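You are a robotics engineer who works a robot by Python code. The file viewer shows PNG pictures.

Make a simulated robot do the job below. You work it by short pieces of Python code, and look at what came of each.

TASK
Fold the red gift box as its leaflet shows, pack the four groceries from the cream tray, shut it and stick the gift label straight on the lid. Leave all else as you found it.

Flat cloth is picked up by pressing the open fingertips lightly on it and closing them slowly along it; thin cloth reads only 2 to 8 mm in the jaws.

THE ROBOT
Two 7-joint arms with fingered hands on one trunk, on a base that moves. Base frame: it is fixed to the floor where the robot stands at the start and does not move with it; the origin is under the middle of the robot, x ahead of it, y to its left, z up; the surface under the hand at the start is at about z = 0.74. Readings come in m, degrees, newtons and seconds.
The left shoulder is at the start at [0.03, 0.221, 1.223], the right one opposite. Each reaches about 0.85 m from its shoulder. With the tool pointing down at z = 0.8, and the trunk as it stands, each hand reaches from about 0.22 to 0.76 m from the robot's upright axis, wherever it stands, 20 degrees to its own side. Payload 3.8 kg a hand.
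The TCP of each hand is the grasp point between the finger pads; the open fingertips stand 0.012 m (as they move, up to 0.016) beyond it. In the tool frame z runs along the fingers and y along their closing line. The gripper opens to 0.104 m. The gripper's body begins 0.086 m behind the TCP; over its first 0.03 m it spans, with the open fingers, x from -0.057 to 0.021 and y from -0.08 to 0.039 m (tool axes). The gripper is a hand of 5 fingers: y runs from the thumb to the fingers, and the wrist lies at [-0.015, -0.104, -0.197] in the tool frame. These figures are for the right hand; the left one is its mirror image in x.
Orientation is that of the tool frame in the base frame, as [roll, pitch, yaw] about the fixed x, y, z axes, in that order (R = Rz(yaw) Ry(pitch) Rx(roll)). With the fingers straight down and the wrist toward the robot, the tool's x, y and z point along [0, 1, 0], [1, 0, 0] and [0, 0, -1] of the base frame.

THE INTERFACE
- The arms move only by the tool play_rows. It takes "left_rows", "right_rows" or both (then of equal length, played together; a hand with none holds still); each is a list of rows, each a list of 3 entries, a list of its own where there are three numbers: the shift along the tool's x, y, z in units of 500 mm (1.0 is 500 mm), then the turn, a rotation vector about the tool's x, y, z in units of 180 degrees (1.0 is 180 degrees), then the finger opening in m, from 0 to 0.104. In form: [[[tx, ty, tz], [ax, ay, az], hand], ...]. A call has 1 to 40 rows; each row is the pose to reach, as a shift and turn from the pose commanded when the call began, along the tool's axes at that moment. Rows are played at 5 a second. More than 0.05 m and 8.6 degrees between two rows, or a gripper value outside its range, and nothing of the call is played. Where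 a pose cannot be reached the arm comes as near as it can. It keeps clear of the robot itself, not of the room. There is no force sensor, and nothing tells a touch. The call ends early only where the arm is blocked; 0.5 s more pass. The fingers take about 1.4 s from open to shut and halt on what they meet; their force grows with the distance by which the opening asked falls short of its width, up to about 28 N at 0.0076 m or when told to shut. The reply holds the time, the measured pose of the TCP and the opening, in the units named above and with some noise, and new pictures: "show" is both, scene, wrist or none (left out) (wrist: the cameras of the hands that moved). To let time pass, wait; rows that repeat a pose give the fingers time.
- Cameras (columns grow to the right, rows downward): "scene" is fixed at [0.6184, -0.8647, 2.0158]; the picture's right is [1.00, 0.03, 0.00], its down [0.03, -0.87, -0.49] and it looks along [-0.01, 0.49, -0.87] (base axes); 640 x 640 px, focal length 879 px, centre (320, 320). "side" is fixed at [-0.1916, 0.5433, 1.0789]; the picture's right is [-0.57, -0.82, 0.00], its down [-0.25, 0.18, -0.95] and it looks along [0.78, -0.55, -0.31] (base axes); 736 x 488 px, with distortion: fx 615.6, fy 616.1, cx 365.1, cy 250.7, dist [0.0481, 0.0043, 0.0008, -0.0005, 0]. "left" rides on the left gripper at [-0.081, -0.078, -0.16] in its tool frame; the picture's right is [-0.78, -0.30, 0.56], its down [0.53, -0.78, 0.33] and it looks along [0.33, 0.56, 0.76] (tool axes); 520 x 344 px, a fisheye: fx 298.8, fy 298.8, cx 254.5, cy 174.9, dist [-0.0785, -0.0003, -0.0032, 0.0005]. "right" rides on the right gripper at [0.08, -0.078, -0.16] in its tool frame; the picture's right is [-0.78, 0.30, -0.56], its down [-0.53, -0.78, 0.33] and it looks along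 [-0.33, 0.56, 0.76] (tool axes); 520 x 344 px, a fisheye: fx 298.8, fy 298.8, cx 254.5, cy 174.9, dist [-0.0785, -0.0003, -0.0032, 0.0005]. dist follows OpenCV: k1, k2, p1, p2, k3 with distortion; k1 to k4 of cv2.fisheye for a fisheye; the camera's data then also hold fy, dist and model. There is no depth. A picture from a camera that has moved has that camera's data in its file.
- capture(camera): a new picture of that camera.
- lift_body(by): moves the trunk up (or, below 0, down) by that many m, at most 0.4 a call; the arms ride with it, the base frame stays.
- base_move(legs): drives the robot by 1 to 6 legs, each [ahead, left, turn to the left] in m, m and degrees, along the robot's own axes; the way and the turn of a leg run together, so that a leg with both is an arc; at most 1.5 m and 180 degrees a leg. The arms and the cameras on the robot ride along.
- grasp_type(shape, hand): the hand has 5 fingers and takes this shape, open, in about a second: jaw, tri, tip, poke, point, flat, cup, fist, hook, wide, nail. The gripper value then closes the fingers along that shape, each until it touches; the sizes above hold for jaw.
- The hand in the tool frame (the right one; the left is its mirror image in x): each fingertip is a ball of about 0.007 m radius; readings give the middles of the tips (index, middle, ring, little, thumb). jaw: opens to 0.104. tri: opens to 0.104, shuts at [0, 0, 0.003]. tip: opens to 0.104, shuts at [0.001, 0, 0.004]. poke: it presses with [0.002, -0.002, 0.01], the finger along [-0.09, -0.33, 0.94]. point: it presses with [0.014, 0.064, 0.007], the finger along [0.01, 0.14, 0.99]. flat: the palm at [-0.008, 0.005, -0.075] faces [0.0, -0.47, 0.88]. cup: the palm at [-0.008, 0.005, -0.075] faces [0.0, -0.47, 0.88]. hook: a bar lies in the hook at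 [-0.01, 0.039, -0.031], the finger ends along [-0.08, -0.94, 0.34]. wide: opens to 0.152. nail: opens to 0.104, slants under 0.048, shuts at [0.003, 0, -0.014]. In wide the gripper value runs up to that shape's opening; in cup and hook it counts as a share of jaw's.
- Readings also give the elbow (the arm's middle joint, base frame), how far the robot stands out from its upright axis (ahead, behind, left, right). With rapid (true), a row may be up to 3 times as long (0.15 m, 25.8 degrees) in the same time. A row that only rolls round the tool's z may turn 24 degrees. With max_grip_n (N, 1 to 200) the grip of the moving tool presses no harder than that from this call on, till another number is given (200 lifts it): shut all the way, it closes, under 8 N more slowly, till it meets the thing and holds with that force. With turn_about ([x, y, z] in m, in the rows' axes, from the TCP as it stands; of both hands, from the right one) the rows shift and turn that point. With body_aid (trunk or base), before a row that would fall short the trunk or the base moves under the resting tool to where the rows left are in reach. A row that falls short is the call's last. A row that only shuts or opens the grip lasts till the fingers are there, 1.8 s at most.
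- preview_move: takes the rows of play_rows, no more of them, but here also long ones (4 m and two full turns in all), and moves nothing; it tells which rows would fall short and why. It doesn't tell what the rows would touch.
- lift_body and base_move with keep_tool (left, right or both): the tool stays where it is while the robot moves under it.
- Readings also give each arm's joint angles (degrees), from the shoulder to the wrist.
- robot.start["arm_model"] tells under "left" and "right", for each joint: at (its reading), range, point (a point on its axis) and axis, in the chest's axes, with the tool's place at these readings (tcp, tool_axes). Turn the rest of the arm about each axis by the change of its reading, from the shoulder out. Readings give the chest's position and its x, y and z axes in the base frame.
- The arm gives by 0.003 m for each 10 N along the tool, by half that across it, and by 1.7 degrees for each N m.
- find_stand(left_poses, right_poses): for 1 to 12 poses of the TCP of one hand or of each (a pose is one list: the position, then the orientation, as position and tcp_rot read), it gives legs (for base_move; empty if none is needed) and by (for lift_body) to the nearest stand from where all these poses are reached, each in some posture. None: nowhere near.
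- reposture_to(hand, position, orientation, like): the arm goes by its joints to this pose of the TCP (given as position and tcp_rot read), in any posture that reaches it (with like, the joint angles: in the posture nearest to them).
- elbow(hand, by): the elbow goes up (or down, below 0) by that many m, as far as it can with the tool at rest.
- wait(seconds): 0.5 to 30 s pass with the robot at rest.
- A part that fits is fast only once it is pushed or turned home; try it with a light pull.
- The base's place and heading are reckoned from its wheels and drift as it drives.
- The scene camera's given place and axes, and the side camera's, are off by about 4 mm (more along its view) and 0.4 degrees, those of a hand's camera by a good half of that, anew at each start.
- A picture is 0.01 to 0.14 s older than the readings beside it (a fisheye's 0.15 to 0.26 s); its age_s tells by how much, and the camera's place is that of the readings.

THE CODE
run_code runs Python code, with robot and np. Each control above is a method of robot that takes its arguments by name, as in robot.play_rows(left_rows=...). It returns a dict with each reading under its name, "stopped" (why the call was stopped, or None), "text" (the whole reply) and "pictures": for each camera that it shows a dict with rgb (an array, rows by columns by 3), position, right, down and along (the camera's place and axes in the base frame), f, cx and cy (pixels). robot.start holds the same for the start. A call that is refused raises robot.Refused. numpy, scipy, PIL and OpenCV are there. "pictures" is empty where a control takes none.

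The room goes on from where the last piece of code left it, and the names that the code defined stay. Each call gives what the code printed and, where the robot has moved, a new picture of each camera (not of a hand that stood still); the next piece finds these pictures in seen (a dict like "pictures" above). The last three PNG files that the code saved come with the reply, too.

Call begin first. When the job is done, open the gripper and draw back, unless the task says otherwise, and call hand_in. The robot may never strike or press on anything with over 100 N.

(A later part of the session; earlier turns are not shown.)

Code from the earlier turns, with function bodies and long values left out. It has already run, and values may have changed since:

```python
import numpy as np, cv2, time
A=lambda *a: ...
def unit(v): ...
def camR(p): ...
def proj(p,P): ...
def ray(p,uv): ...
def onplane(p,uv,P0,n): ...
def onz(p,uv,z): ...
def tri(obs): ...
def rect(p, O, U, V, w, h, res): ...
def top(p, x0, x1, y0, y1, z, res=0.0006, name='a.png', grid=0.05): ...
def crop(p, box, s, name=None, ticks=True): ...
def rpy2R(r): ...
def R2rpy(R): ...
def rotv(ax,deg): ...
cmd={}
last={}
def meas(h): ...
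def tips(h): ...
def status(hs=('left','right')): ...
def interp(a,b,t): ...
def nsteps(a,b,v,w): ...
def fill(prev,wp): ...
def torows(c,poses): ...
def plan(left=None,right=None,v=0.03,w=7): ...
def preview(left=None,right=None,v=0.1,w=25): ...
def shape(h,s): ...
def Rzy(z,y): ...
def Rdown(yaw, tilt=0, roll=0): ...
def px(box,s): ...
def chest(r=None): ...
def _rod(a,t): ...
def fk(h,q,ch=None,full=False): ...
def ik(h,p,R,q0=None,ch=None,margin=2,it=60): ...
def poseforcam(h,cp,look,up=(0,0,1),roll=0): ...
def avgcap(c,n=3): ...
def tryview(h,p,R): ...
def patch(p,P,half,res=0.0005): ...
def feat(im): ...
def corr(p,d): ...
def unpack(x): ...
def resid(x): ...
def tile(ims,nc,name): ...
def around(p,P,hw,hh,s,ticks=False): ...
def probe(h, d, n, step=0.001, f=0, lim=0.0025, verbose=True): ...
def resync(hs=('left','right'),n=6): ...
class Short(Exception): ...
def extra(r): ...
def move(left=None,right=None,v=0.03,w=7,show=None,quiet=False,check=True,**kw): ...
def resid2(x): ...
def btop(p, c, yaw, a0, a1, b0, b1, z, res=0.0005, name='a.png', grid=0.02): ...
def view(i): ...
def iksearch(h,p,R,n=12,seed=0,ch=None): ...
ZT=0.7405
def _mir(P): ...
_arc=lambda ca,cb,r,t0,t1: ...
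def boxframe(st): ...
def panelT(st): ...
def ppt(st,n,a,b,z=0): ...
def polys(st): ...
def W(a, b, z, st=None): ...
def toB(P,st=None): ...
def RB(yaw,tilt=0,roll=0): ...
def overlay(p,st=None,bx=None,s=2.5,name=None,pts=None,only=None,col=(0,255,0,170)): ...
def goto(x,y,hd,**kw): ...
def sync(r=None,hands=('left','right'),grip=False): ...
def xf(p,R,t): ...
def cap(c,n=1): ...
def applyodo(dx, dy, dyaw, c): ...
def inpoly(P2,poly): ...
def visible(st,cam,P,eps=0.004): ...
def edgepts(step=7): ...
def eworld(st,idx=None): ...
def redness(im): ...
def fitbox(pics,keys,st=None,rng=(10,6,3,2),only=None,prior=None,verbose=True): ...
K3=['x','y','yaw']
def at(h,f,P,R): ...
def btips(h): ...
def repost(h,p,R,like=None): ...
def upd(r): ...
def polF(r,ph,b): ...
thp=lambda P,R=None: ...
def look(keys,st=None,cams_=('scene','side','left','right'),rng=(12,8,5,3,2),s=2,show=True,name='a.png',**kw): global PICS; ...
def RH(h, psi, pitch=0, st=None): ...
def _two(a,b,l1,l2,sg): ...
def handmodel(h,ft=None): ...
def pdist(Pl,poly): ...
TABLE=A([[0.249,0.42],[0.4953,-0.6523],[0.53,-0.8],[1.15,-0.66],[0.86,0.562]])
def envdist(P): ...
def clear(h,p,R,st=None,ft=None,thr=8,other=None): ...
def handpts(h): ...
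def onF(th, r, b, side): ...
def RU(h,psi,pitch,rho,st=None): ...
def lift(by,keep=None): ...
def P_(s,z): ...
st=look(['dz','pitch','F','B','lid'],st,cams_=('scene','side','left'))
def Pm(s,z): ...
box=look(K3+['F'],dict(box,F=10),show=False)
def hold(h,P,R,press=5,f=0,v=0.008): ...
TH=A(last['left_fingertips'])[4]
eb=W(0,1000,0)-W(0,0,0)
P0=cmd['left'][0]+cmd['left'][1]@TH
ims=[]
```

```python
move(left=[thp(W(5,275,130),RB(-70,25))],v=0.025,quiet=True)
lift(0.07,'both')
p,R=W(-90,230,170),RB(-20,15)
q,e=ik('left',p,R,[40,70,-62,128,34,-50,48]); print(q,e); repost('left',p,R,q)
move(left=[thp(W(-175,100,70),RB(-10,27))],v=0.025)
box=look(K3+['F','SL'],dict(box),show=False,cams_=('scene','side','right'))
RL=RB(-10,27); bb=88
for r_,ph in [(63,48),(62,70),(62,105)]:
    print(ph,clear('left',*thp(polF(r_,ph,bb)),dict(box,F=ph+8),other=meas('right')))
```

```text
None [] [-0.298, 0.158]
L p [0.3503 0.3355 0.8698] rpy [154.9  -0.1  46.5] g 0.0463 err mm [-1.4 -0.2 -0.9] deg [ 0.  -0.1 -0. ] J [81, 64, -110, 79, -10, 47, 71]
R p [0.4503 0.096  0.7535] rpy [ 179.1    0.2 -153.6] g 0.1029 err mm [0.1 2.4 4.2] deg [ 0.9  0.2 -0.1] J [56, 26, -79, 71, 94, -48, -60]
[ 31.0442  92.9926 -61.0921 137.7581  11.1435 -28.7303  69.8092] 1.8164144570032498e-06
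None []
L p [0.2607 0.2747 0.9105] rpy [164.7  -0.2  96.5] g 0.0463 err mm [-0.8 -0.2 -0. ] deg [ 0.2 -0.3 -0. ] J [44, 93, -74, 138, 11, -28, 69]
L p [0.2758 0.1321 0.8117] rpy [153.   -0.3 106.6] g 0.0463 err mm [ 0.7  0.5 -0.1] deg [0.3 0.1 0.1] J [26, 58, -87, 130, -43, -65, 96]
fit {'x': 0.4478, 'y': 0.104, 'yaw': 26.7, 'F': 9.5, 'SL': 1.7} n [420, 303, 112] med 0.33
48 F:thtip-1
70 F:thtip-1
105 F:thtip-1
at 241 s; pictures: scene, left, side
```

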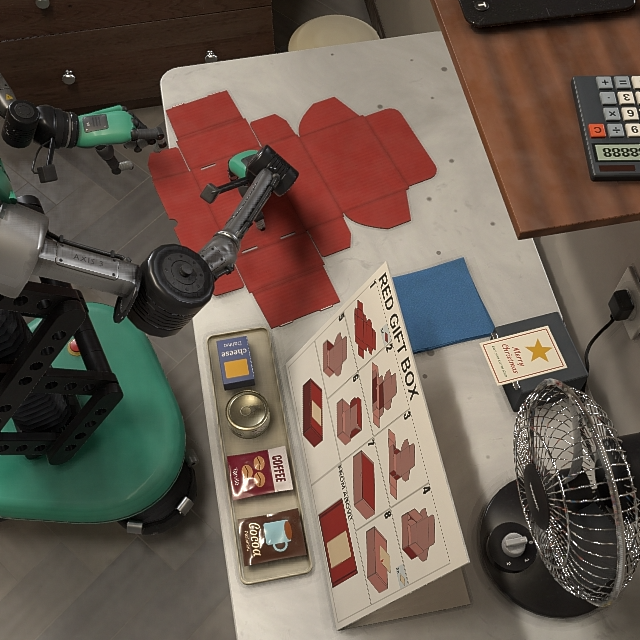

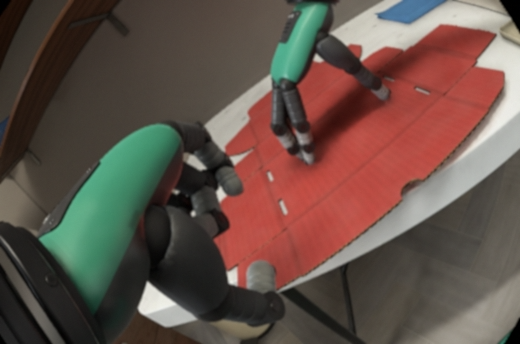

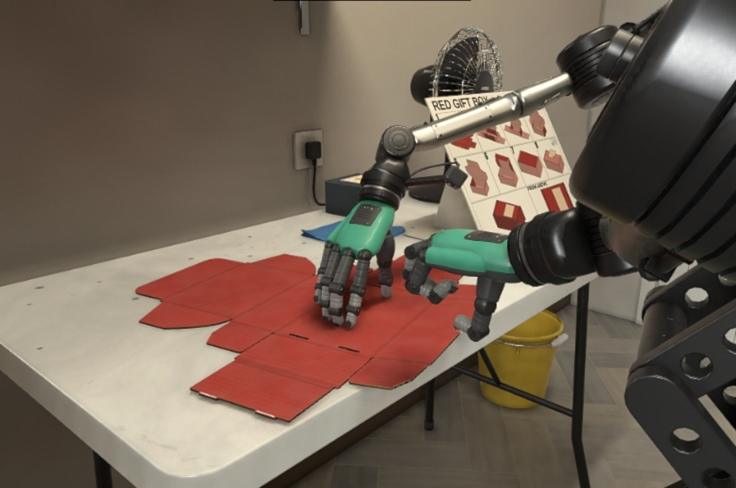

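```python
move(left=[thp(W(-165,bb,30)),thp(W(-162,bb,-3)),thp(W(-135,bb,-3))],v=0.01)
move(left=[thp(polF(r,ph,bb)) for r,ph in [(66,0),(66,10),(65,20),(64,30),(63,40),(62,50),(62,60),(62,68)]],v=0.006); status(['right'])
st=look(K3+['dz','pitch','F'],dict(box,F=75),show=False)
for k in range(2): upd(robot.wait(seconds=8)); status()
move(left=[thp(polF(r,ph,bb)) for r,ph in [(62,50),(63,30)]],v=0.008)
st=look(K3+['F'],dict(st,F=60,dz=0,pitch=0),rng=(20,12,8,5,3,2))
```

```text
L p [0.3193 0.1333 0.74  ] rpy [153.1  -0.3 106.6] g 0.0463 err mm [0.1 0.3 1.2] deg [ 0.3  0.2 -0.1] J [26, 46, -86, 110, -45, -58, 102]
L p [0.3548 0.1518 0.7984] rpy [153.1  -0.2 106.6] g 0.0459 err mm [-2.2 -0.3 -2.5] deg [ 0.2  0.2 -0.1] J [32, 49, -82, 117, -33, -58, 92]
R p [0.4504 0.0961 0.7549] rpy [ 179.1    0.3 -153.9] g 0.0977 err mm [0.2 2.5 5.6] deg [ 0.9  0.1 -0.4] J [56, 26, -79, 70, 93, -48, -60]
fit {'x': 0.4487, 'y': 0.1056, 'yaw': 26.1, 'dz': 0.001, 'pitch': 0.1, 'F': 70.7} n [437, 300, 312, 164] med 0.39
L p [0.3565 0.1526 0.8007] rpy [153.   -0.3 106.6] g 0.0463 err mm [-0.5  0.6 -0.2] deg [ 0.3  0.1 -0.1] J [32, 49, -82, 117, -33, -58, 92]
R p [0.4504 0.0952 0.7537] rpy [ 179.1    0.2 -153.8] g 0.0962 err mm [0.2 1.6 4.4] deg [ 0.9  0.2 -0.3] J [56, 26, -79, 70, 93, -48, -60]
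L p [0.3561 0.1526 0.8013] rpy [153.   -0.3 106.6] g 0.045 err mm [-0.9  0.5  0.4] deg [ 0.3  0.1 -0.1] J [32, 49, -82, 117, -33, -58, 92]
R p [0.4504 0.095  0.7535] rpy [ 179.1    0.2 -153.8] g 0.0967 err mm [0.2 1.4 4.2] deg [ 0.9  0.2 -0.3] J [56, 26, -79, 70, 93, -48, -60]
L p [0.3298 0.1389 0.7751] rpy [153.   -0.3 106.6] g 0.0462 err mm [0.8 0.9 0.2] deg [ 0.3  0.1 -0.1] J [29, 49, -85, 116, -40, -60, 96]
fit {'x': 0.449, 'y': 0.1044, 'yaw': 26.2, 'F': 52.9} n [427, 308, 383, 146] med 0.45
at 266 s; pictures: scene, right, left, side, a.png
```

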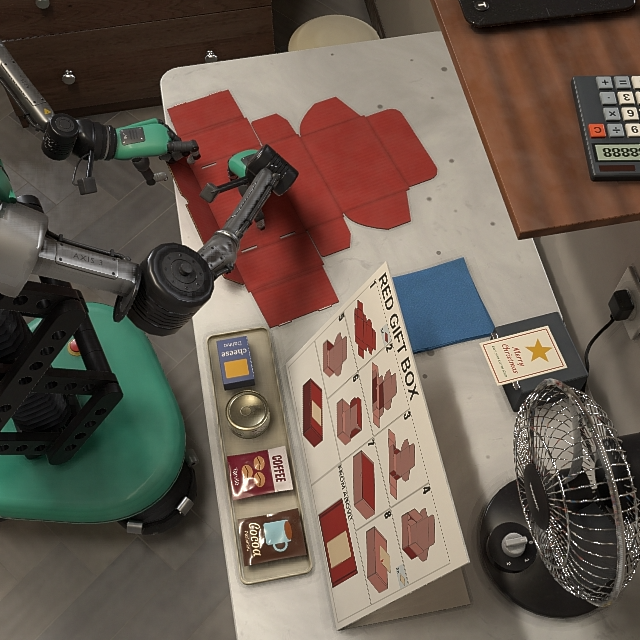

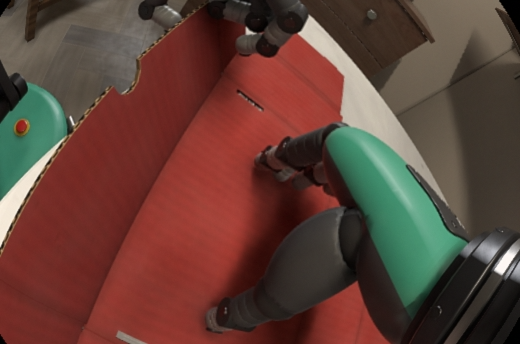

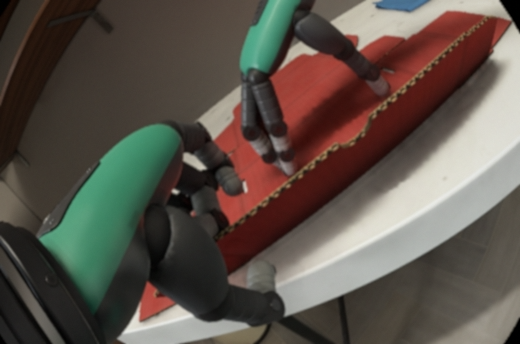

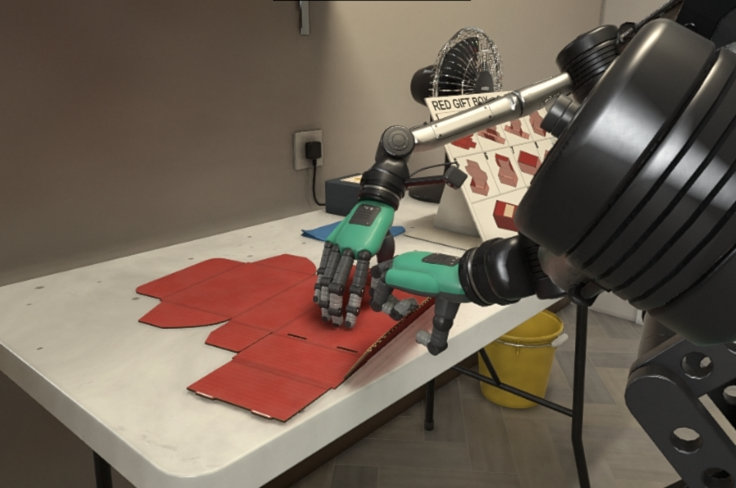

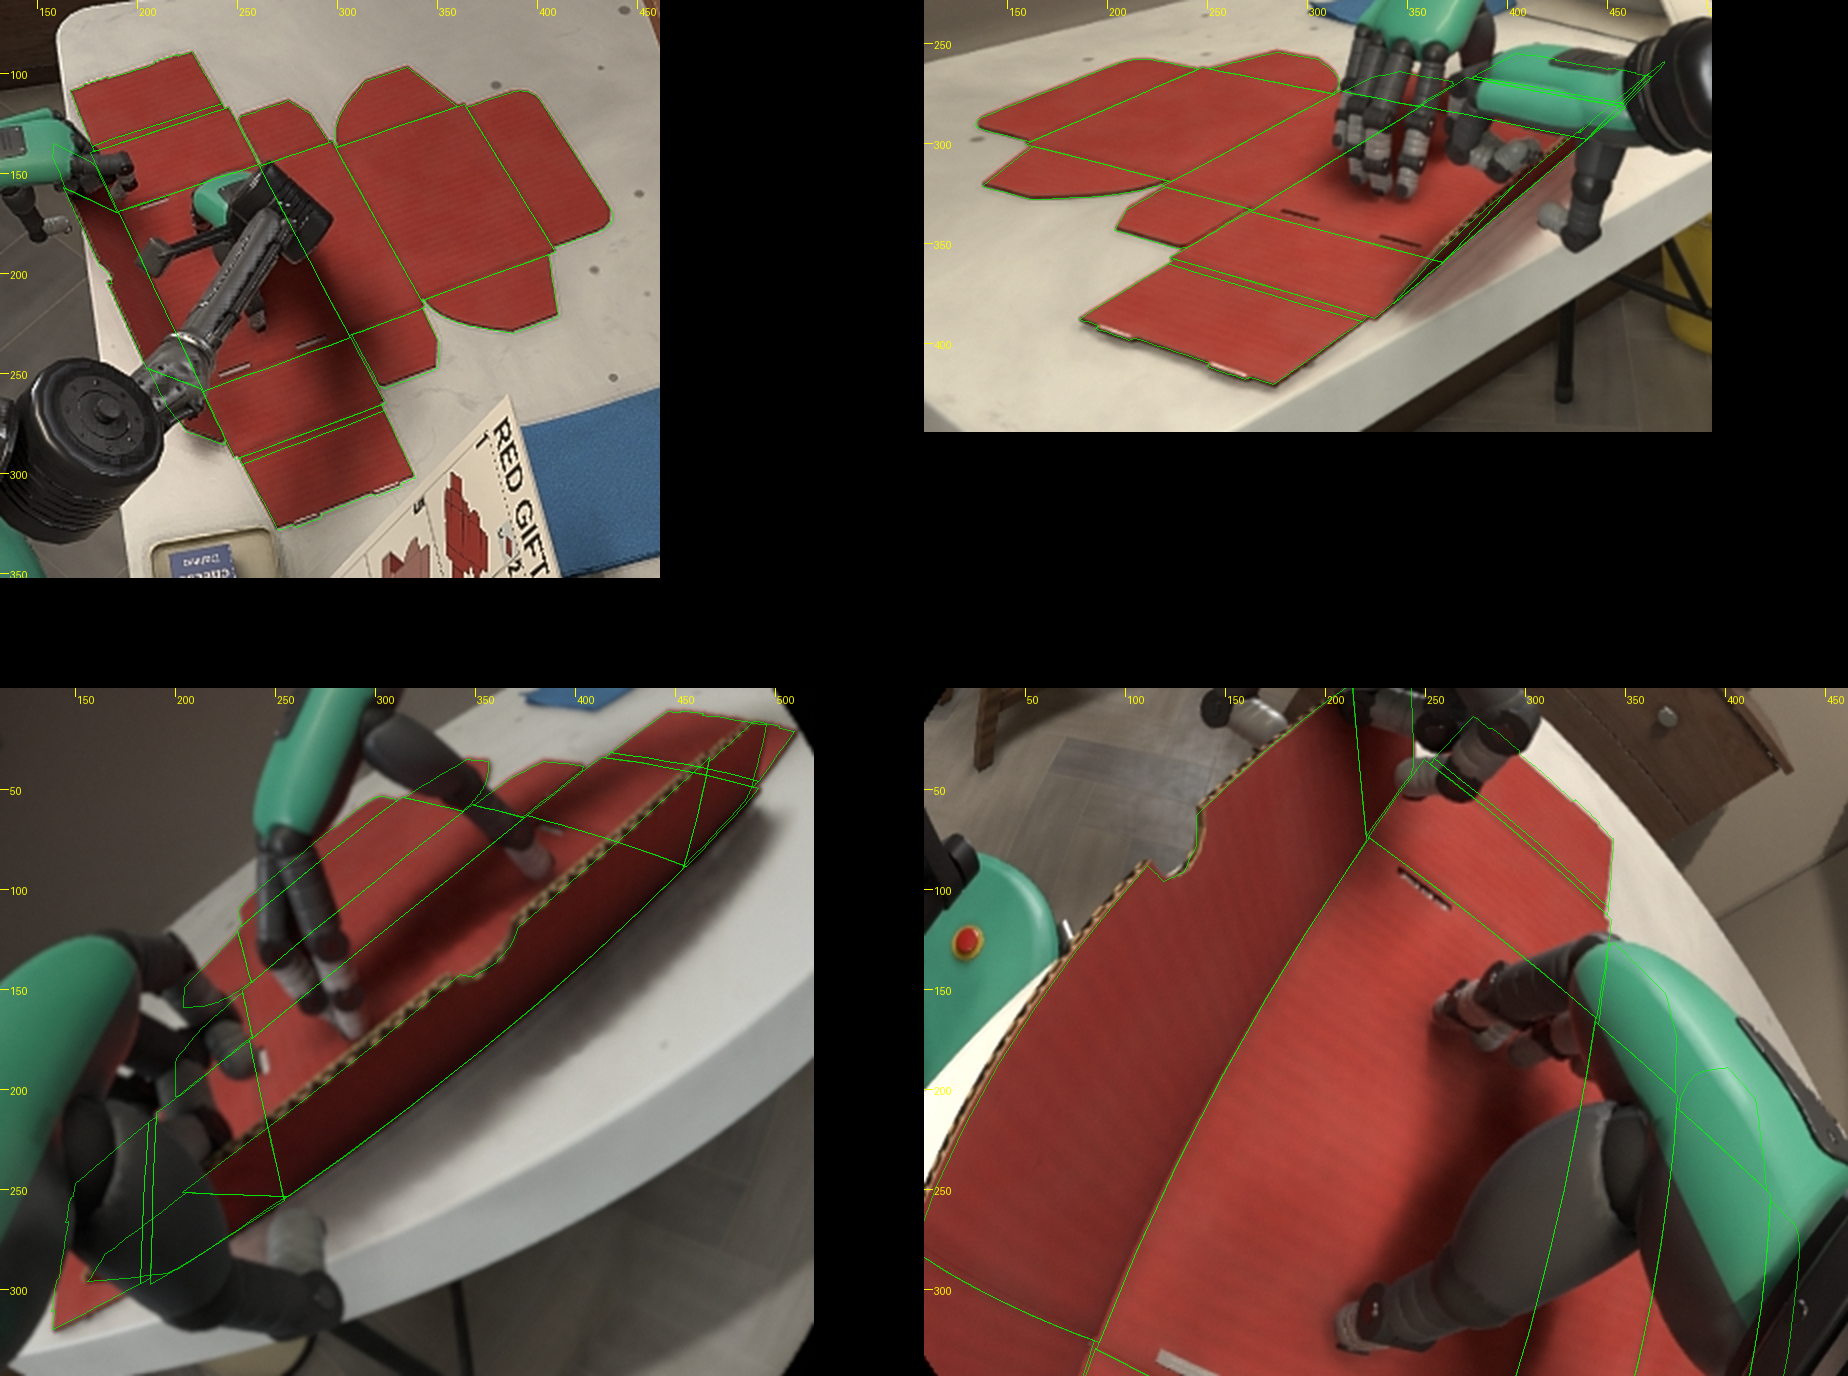

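```python
box=dict(x=st['x'],y=st['y'],yaw=st['yaw'],F=53,SL=1.5)
move(left=[thp(W(-175,bb,30)),thp(W(-175,110,110)),(W(-50,240,170),RB(-25,15),0.104)],right=[(cmd['right'][0]+A(0,0,0.03),),(cmd['right'][0]+A(0,0,0.10),RB(60),0.06)],v=0.02,quiet=True)
JAW60R=A(last['right_fingertips']); print(JAW60R)
shape('left','jaw'); shape('right','poke')
lift(-0.07,'both')
Rr=RB(45)
move(left=[(W(100,270,170),RU('left',25,20,0)),(W(170,260,130),RU('left',30,0,80))],right=[at('right',0,onF(62,58,-22,1)+A(0,0,0.02),Rr)])
IX=A(last['left_fingertips'])[0]
for Bang in (0,60,95,105,115):
    print(Bang,clear('right',W(-28,15,13),RB(30),dict(box,B=Bang,lid=10),ft=JAW60R,thr=15))
print(clear('right',*at('right',0,onF(53,58,-22,1),Rr),box))
```

```text
[[ 0.0065  0.0364  0.0048]
 [-0.011   0.0371  0.0031]
 [-0.027   0.0371 -0.0005]
 [-0.0422  0.0382 -0.0109]
 [-0.0003 -0.0374  0.003 ]]
None [] [-0.229, 0.228]
L p [0.2969 0.2986 0.9098] rpy [165.   -0.1  91.2] g 0.0958 err mm [-1.2  1.  -0.7] deg [ 0.1  0.  -0. ] J [58, 96, -68, 137, 50, -27, 37]
R p [0.4491 0.0949 0.8495] rpy [180.    0.2 176.1] g 0.0002 err mm [-1.1  1.2  0.2] deg [-0.  -0.2 -0.1] J [70, 42, -76, 109, 64, -55, 8]
L p [0.4877 0.4117 0.8699] rpy [ -90.1    9.6 -123.8] g 0.0958 err mm [ 1.1 -1.  -0.6] deg [-0.3  0.3 -0. ] J [78, 56, -91, 68, 143, -40, 91]
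R p [0.3781 0.0429 0.8214] rpy [179.7   0.2 161. ] g 0.0002 err mm [-1.8 -0.5  1.5] deg [ 0.2 -0.3 -0.2] J [60, 49, -79, 129, 37, -62, 40]
0 table:indextip+1,thtip+2,middletip+3 | base:indextip-2,thtip-1,middletip+0 | F:thtip+3,th2+6
60 table:indextip+1,thtip+2,middletip+3 | base:indextip-2,thtip-1,middletip+0 | F:thtip+3,th2+6
95 table:indextip+1,thtip+2,middletip+3 | base:indextip-2,thtip-1,middletip+0 | F:thtip+3,th2+6
105 table:indextip+1,thtip+2,middletip+3 | base:indextip-2,thtip-1,middletip+0 | F:thtip+3,th2+6 | B:ring1+13,ring2+14 | lid:palm+7,little1+11
115 table:indextip+1,thtip+2,middletip+3 | base:indextip-2,thtip-1,middletip+0 | F:thtip+3,th2+6 | B:ring1+2,little1+3,ring2+3 | lid:palm-12,little1-8,ring1-4 | T:flange+0
F:indextip+0
at 283 s; pictures: scene, right, left, side
```

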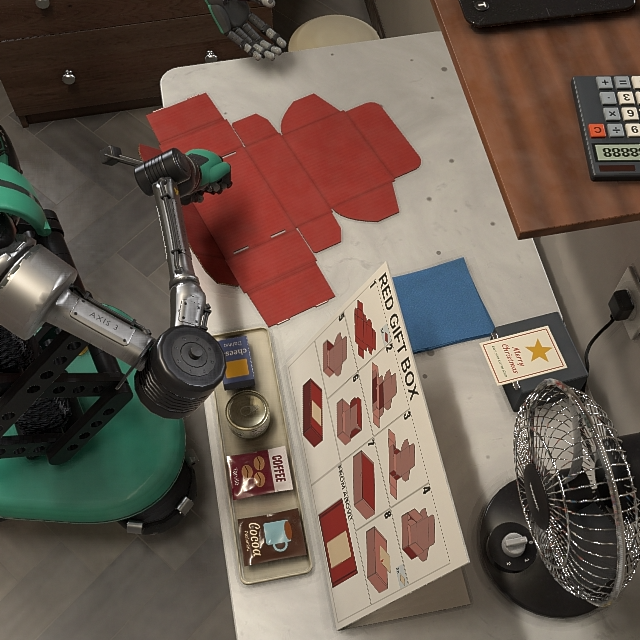

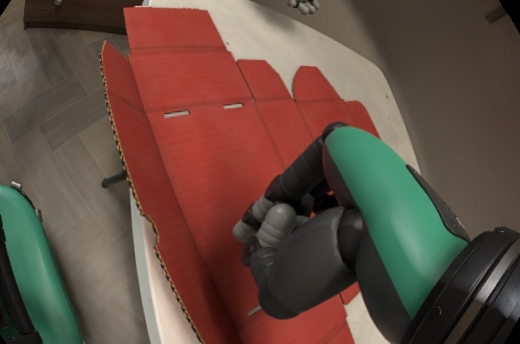

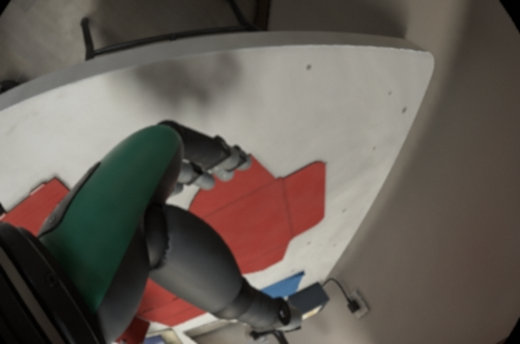

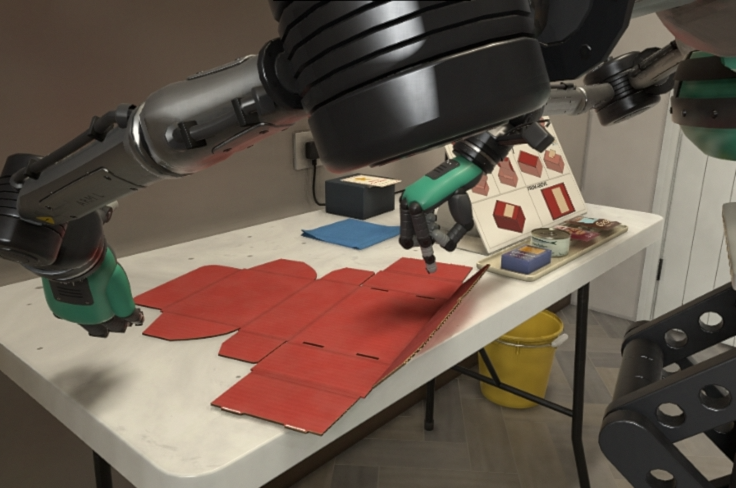

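```python
def pathcheck(left=None,right=None,st=None,thr=5,ft={},skip=()):
    out=plan(left,right,0.008,4); n=len(next(iter(out.values()))); prev=None
    for h in out:
        o='left' if h=='right' else 'right'; worst={}
        for i,(p,R,g) in enumerate(out[h]):
            s=clear(h,p,R,st,ft.get(h),thr,other=(out[o][i] if o in out else cmd[o])[:2])
            for part in filter(None,s.split(' | ')):
                k,v=part.split(':'); v0=v.split(',')[0]; j=max(v0.rfind('+'),v0.rfind('-')); d=int(v0[j:])
                if k not in skip and (k not in worst or d<worst[k][0]): worst[k]=(d,v,'%d/%d'%(i+1,n))
        print('check',h,worst)
box=look(K3+['F','SL'],dict(box,x=box['x']-0.022,y=box['y']-0.003,yaw=30.5),rng=(20,12,8,5,3,2))
print(np.round(toB(np.c_[TABLE,np.full(len(TABLE),ZT)])))
```

```text
fit {'x': 0.427, 'y': 0.1015, 'yaw': 30.6, 'F': 47.9, 'SL': 1.1} n [383, 428, 160, 269] med 0.46
[[    9.   365.     0.]
 [ -324.  -684.     0.]
 [ -370.  -829.     0.]
 [  235. -1023.     0.]
 [  607.   176.     0.]]
at 285 s; pictures: a.png
```

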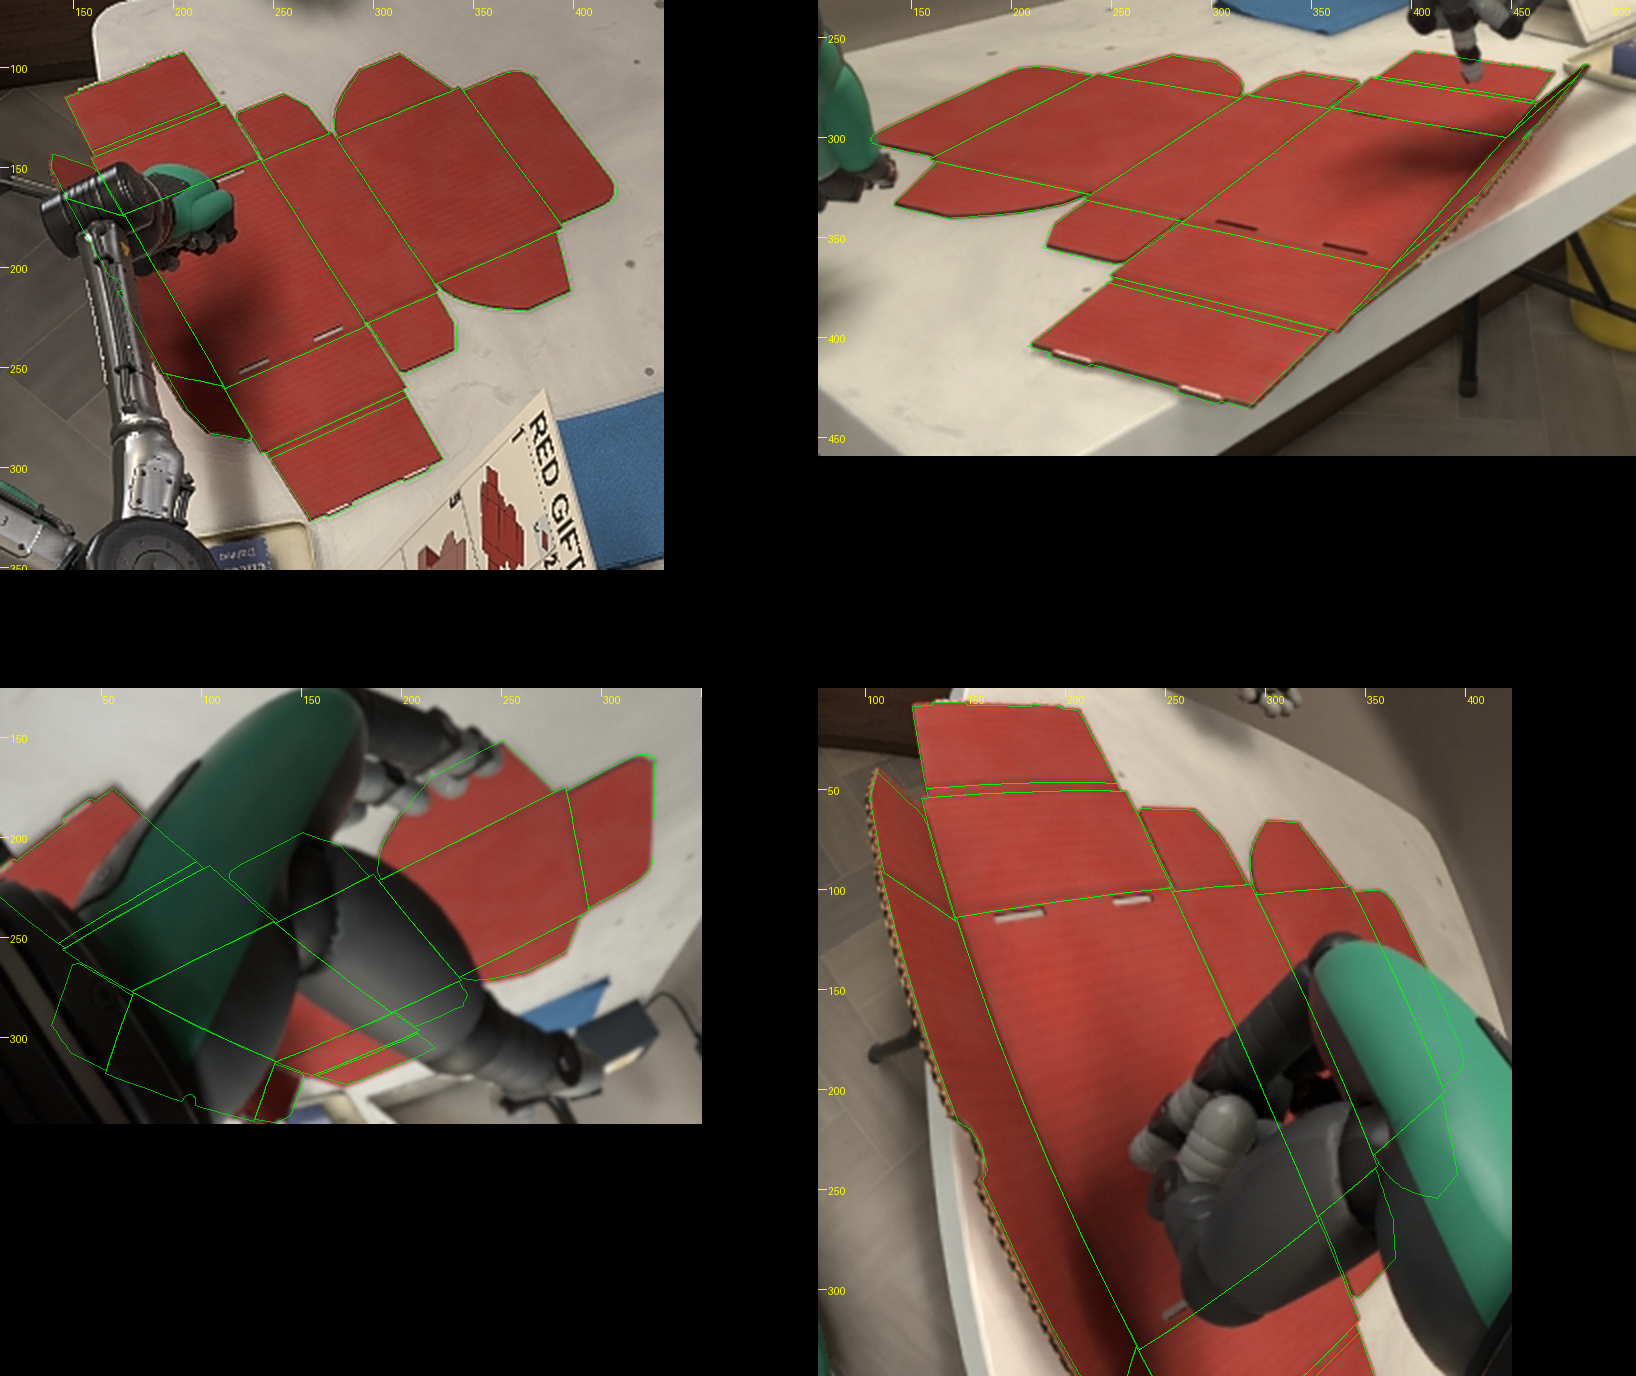

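```python
Rl=RU('left',30,-3,82); Rr=RB(45)
Lp=lambda a,b,z,R=None:(W(a,b,z)-(Rl if R is None else R)@IX,Rl if R is None else R)
Lw=[Lp(185,225,80),Lp(196,198,32)]; Rw=[at('right',0,onF(62,60,-22,1),Rr),at('right',0,onF(53,60,-22,1),Rr)]
pathcheck(Lw,Rw)
preview(left=Lw+[Lp(226,135,32)]); 
print(preview(left=Lw+[Lp(226,135,32)])['text'][:200])
move(Lw,Rw,v=0.015)
move(right=[at('right',0,onF(t,60,-22,1),Rr) for t in (44,36,28,20,14)],v=0.007,check=False); print(btips('right')[0])
pit=17
g=dict(box,F=14+pit,pitch=-pit,dz=0.0695*np.sin(np.radians(pit)),B=-1,lid=-2)
st=look(K3+['dz','pitch','F'],g,cams_=('scene','side'),rng=(20,12,8,5,3,2))
print(toB(ppt(st,'WL',204,163)),toB(ppt(st,'WL',174,142)),clear('left',*Lp(226,135,32),st))
```

```text
check left {}
check right {}
every row is in reach
left fingertips at the last pose, as now bent (base frame): [[0.543, 0.344, 0.772], [0.536, 0.329, 0.768], [0.525, 0.317, 0.766], [0.501, 0.311, 0.764], [0.525, 0.328, 0.886]]
L p [0.4818 0.3632 0.8279] rpy [ -87.2    8.1 -119. ] g 0.0958 err mm [-1.3  0.5  0.2] deg [0.2 0.1 0. ] J [70, 57, -89, 78, 144, -26, 91]
R p [0.3545 0.0312 0.799 ] rpy [179.9   0.3 165.4] g 0.0002 err mm [-0.   0.6  1.2] deg [ 0.  -0.3 -0.2] J [57, 50, -81, 131, 34, -58, 38]
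R p [0.3312 0.0189 0.7698] rpy [179.9   0.3 165.4] g 0.0002 err mm [-0.1  2.1  2.2] deg [ 0.  -0.3 -0.2] J [52, 51, -84, 132, 25, -57, 40]
[-127.5  -21.3   27.3]
fit {'x': 0.4183, 'y': 0.0983, 'yaw': 32.4, 'dz': 0.0069, 'pitch': -6.0, 'F': 24.9} n [373, 258] med 0.21
[188.9251 171.0231  25.2448] [159.64   149.0921  23.6904] lid:ringtip+7 | WL:middle1-10,middle2-9,ring1-9
at 292 s; pictures: scene, right, left, side, a.png
```

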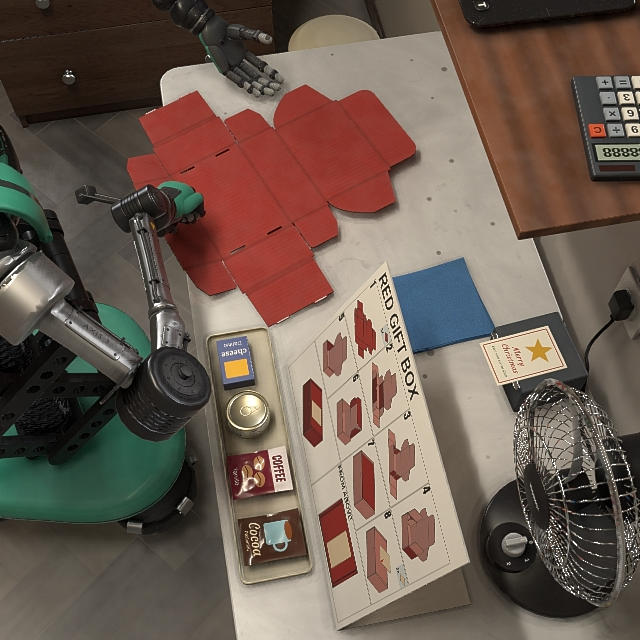

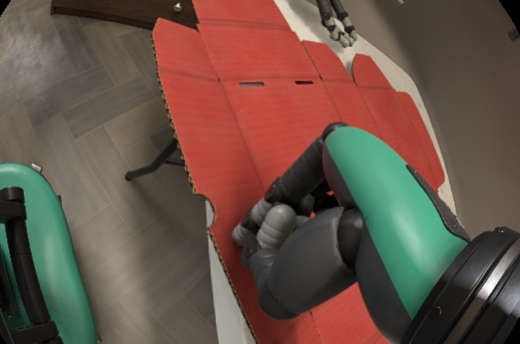

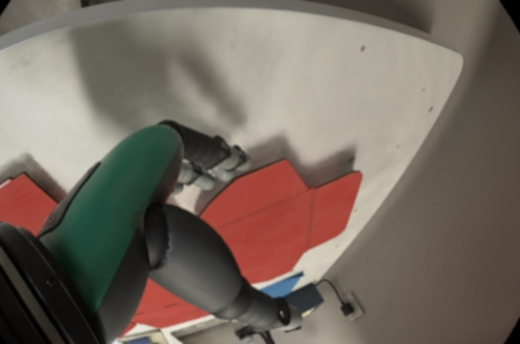

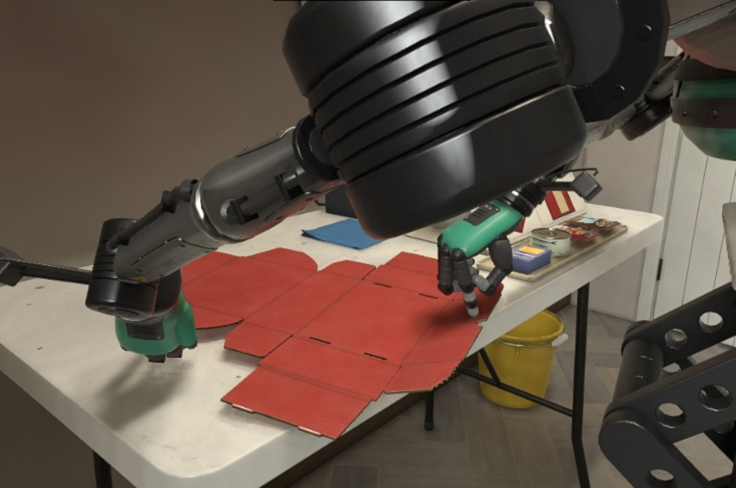

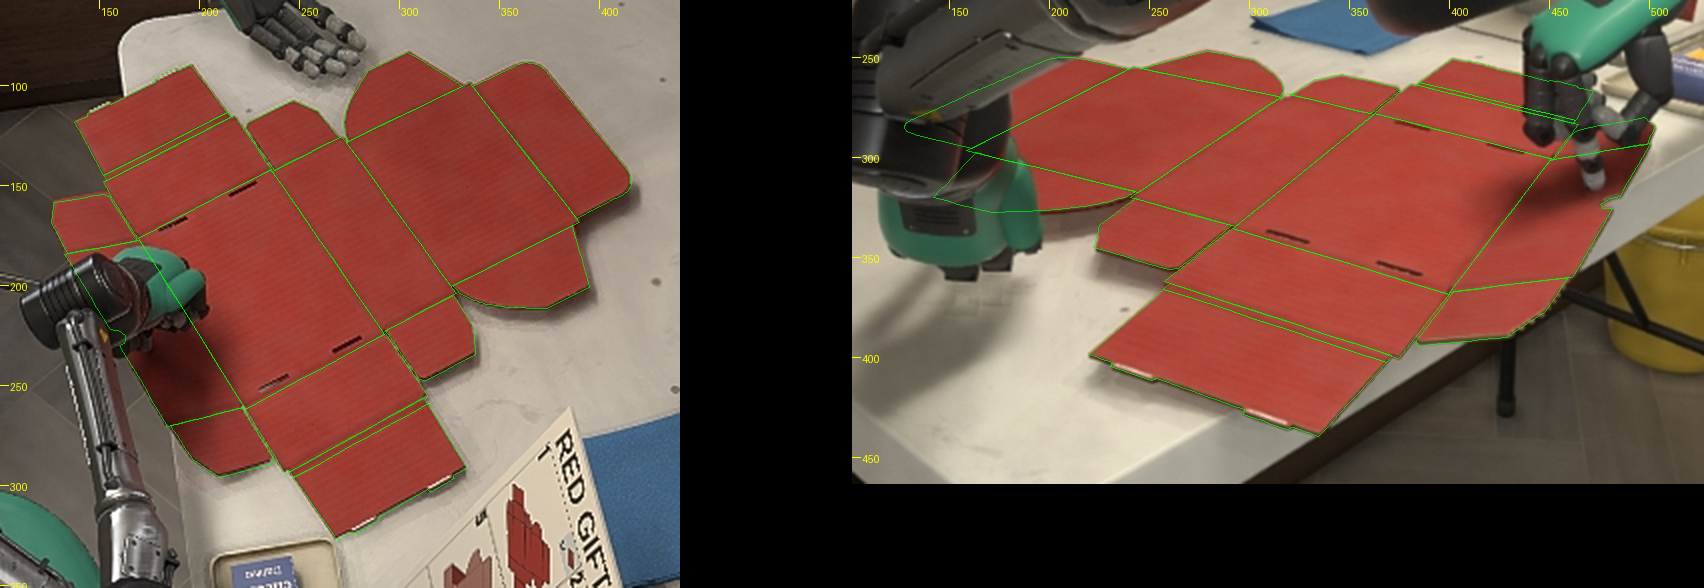

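```python
Rl=RU('left',30,3,84)
p1=at('right',0,W(-127,-22,9),Rr)
print(clear('left',*Lp(222,140,21),dict(box)))
move(left=[Lp(197,196,21)],quiet=True)
out=[]
r=move(left=[Lp(197,196,21),Lp(197,196,21),Lp(197,196,21),Lp(197,196,21),Lp(208,170,21),Lp(220,143,22),Lp(220,141,34)],right=[at('right',0,W(-127,-22,17),Rr),p1,p1,p1,p1,p1,p1],v=0.03)
print(btips('left'))
g=dict(st,F=12,pitch=-12,dz=0.015)
st=look(K3+['dz','pitch','roll','F'],g,cams_=('scene','side','left'),rng=(20,12,8,5,3,2))
```

```text
table:ring2+5,middle2+6,ringtip+6 | WL:middle2+2,ring2+2,middletip+3
L p [0.5393 0.3245 0.8295] rpy [ -93.1    6.  -119.9] g 0.0958 err mm [ 0.4 -0.1 -1. ] deg [ 0.   0.1 -0.1] J [81, 47, -100, 74, 132, -25, 112]
R p [0.3309 0.0187 0.7535] rpy [179.9   0.2 165.4] g 0.0002 err mm [-1.   0.1  2. ] deg [ 0.  -0.2 -0.2] J [50, 50, -84, 130, 23, -55, 40]
[[220.3 140.7  33. ]
 [206.3 131.5  29.9]
 [190.5 127.7  28.3]
 [167.6 135.   30.1]
 [207.5 128.  147.8]]
fit {'x': 0.4141, 'y': 0.0953, 'yaw': 33.0, 'dz': 0.0157, 'pitch': -13.2, 'roll': -0.2, 'F': 16.3} n [376, 267, 125] med 0.32
at 298 s; pictures: scene, right, left, side, a.png
```

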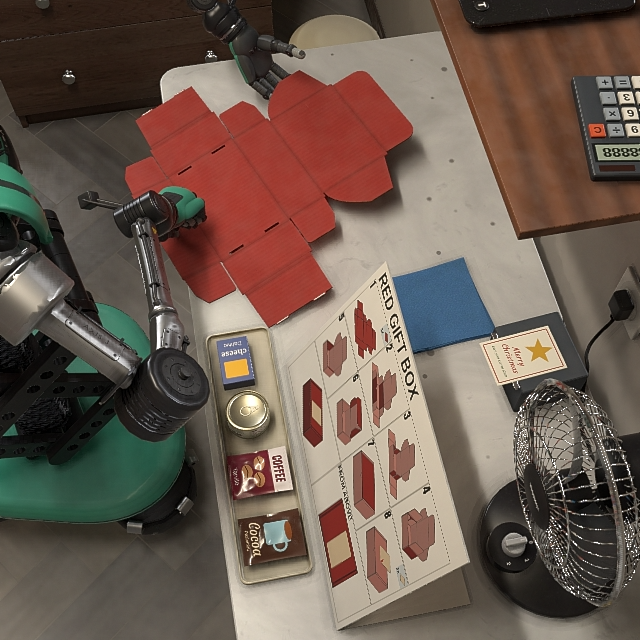

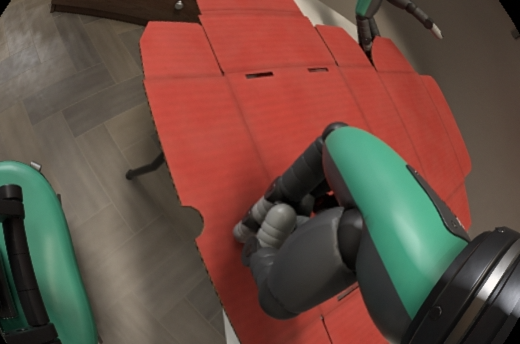

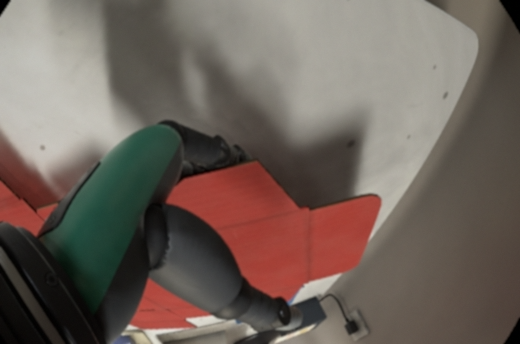

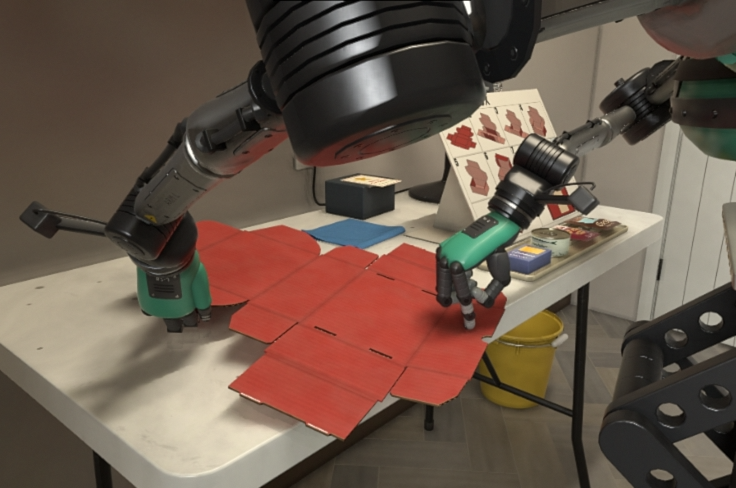

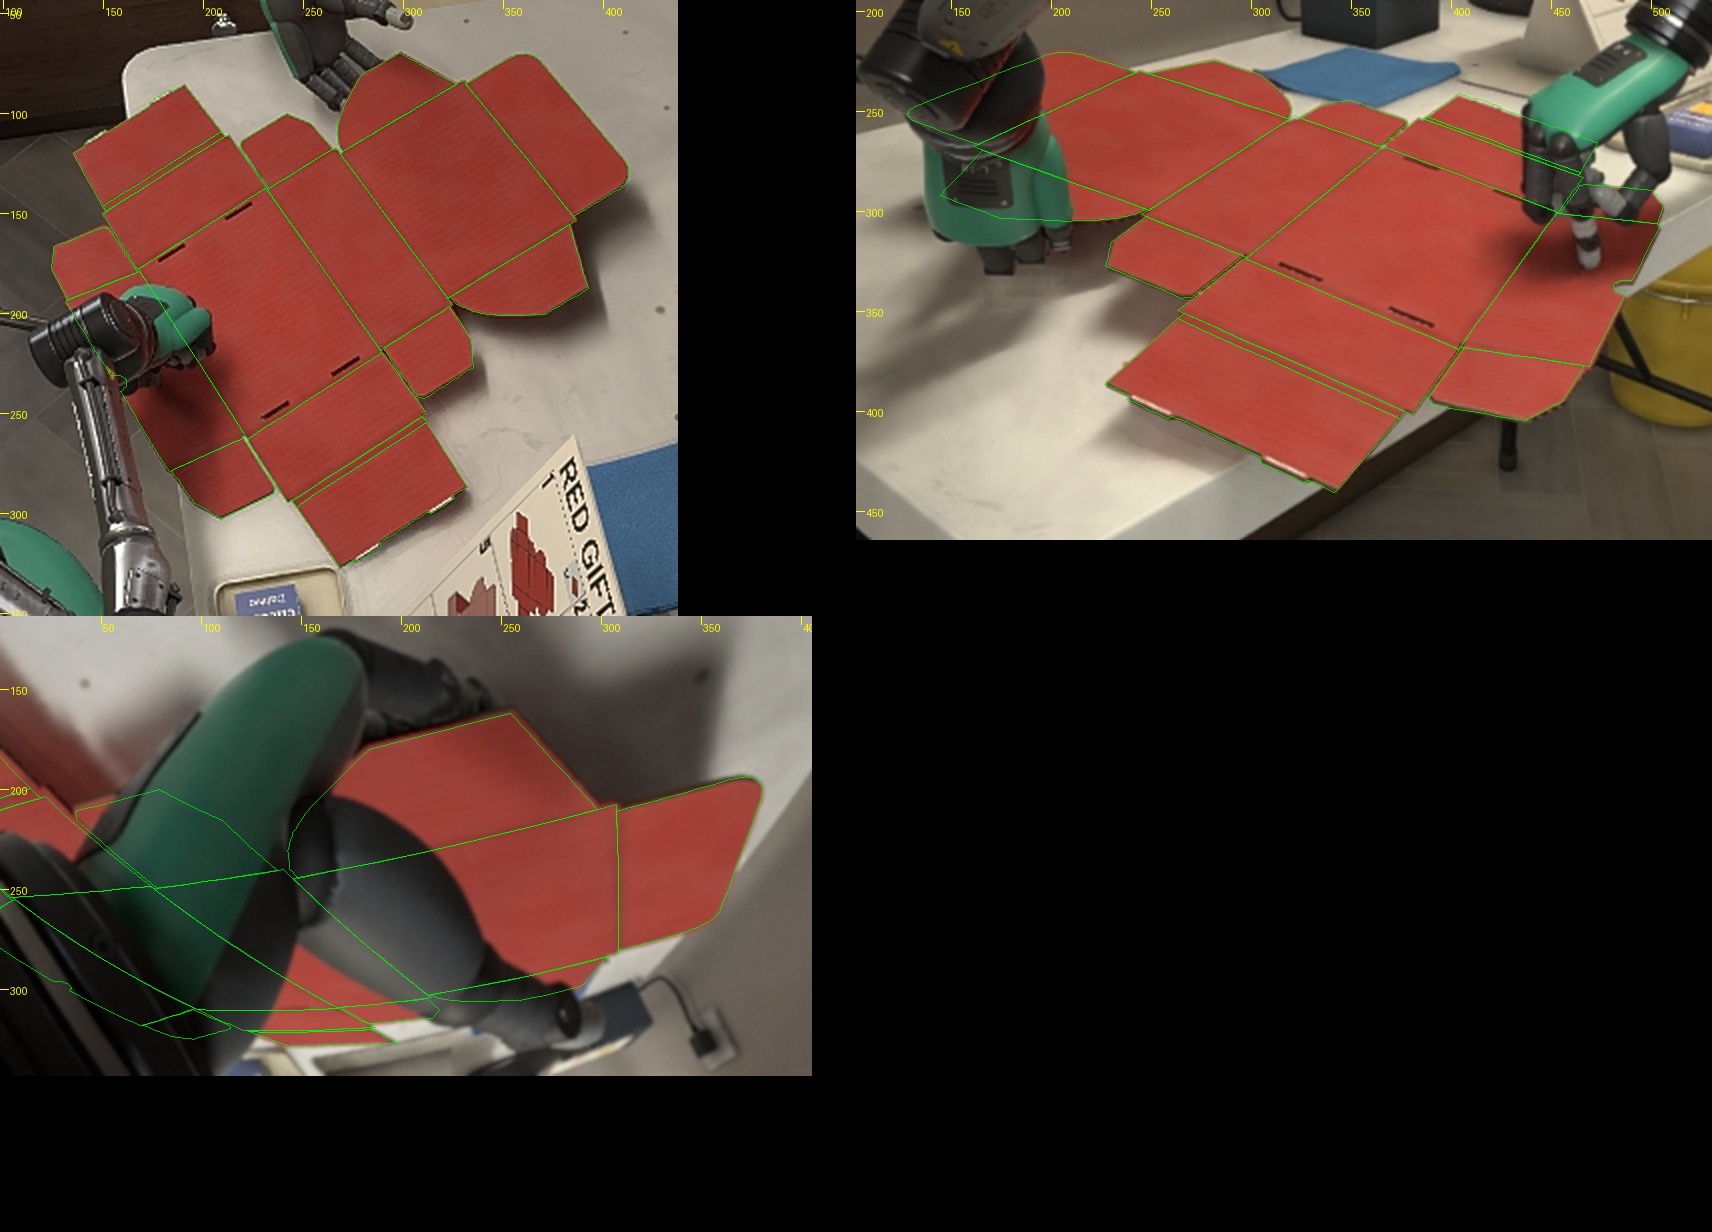

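```python
move(right=[(cmd['right'][0]+A(0,0,0.11),)],v=0.012,quiet=True)
shape('right','jaw'); move(right=[(None,None,0.08)],quiet=True)
st=look(K3+['dz','pitch','roll','F','B','lid','SR','WL'],dict(st,pitch=-8,dz=0.01,roll=2,F=14),rng=(20,12,8,5,3,2))
box=dict(x=st['x'],y=st['y'],yaw=st['yaw'],F=st['F'])
print(btips('left'))
```

```text
fit {'x': 0.4162, 'y': 0.0951, 'yaw': 32.8, 'dz': 0.0153, 'pitch': -9.2, 'roll': 1.0, 'F': 17.1, 'B': 1.1, 'lid': -1.9, 'SR': 0.4, 'WL': 1.2} n [349, 327, 135, 241] med 0.19
[[238.6 131.2  31.4]
 [223.8 122.9  29.6]
 [208.  119.8  28. ]
 [186.7 128.1  31. ]
 [224.8 119.3 147.4]]
at 306 s; pictures: scene, right, side, a.png
```

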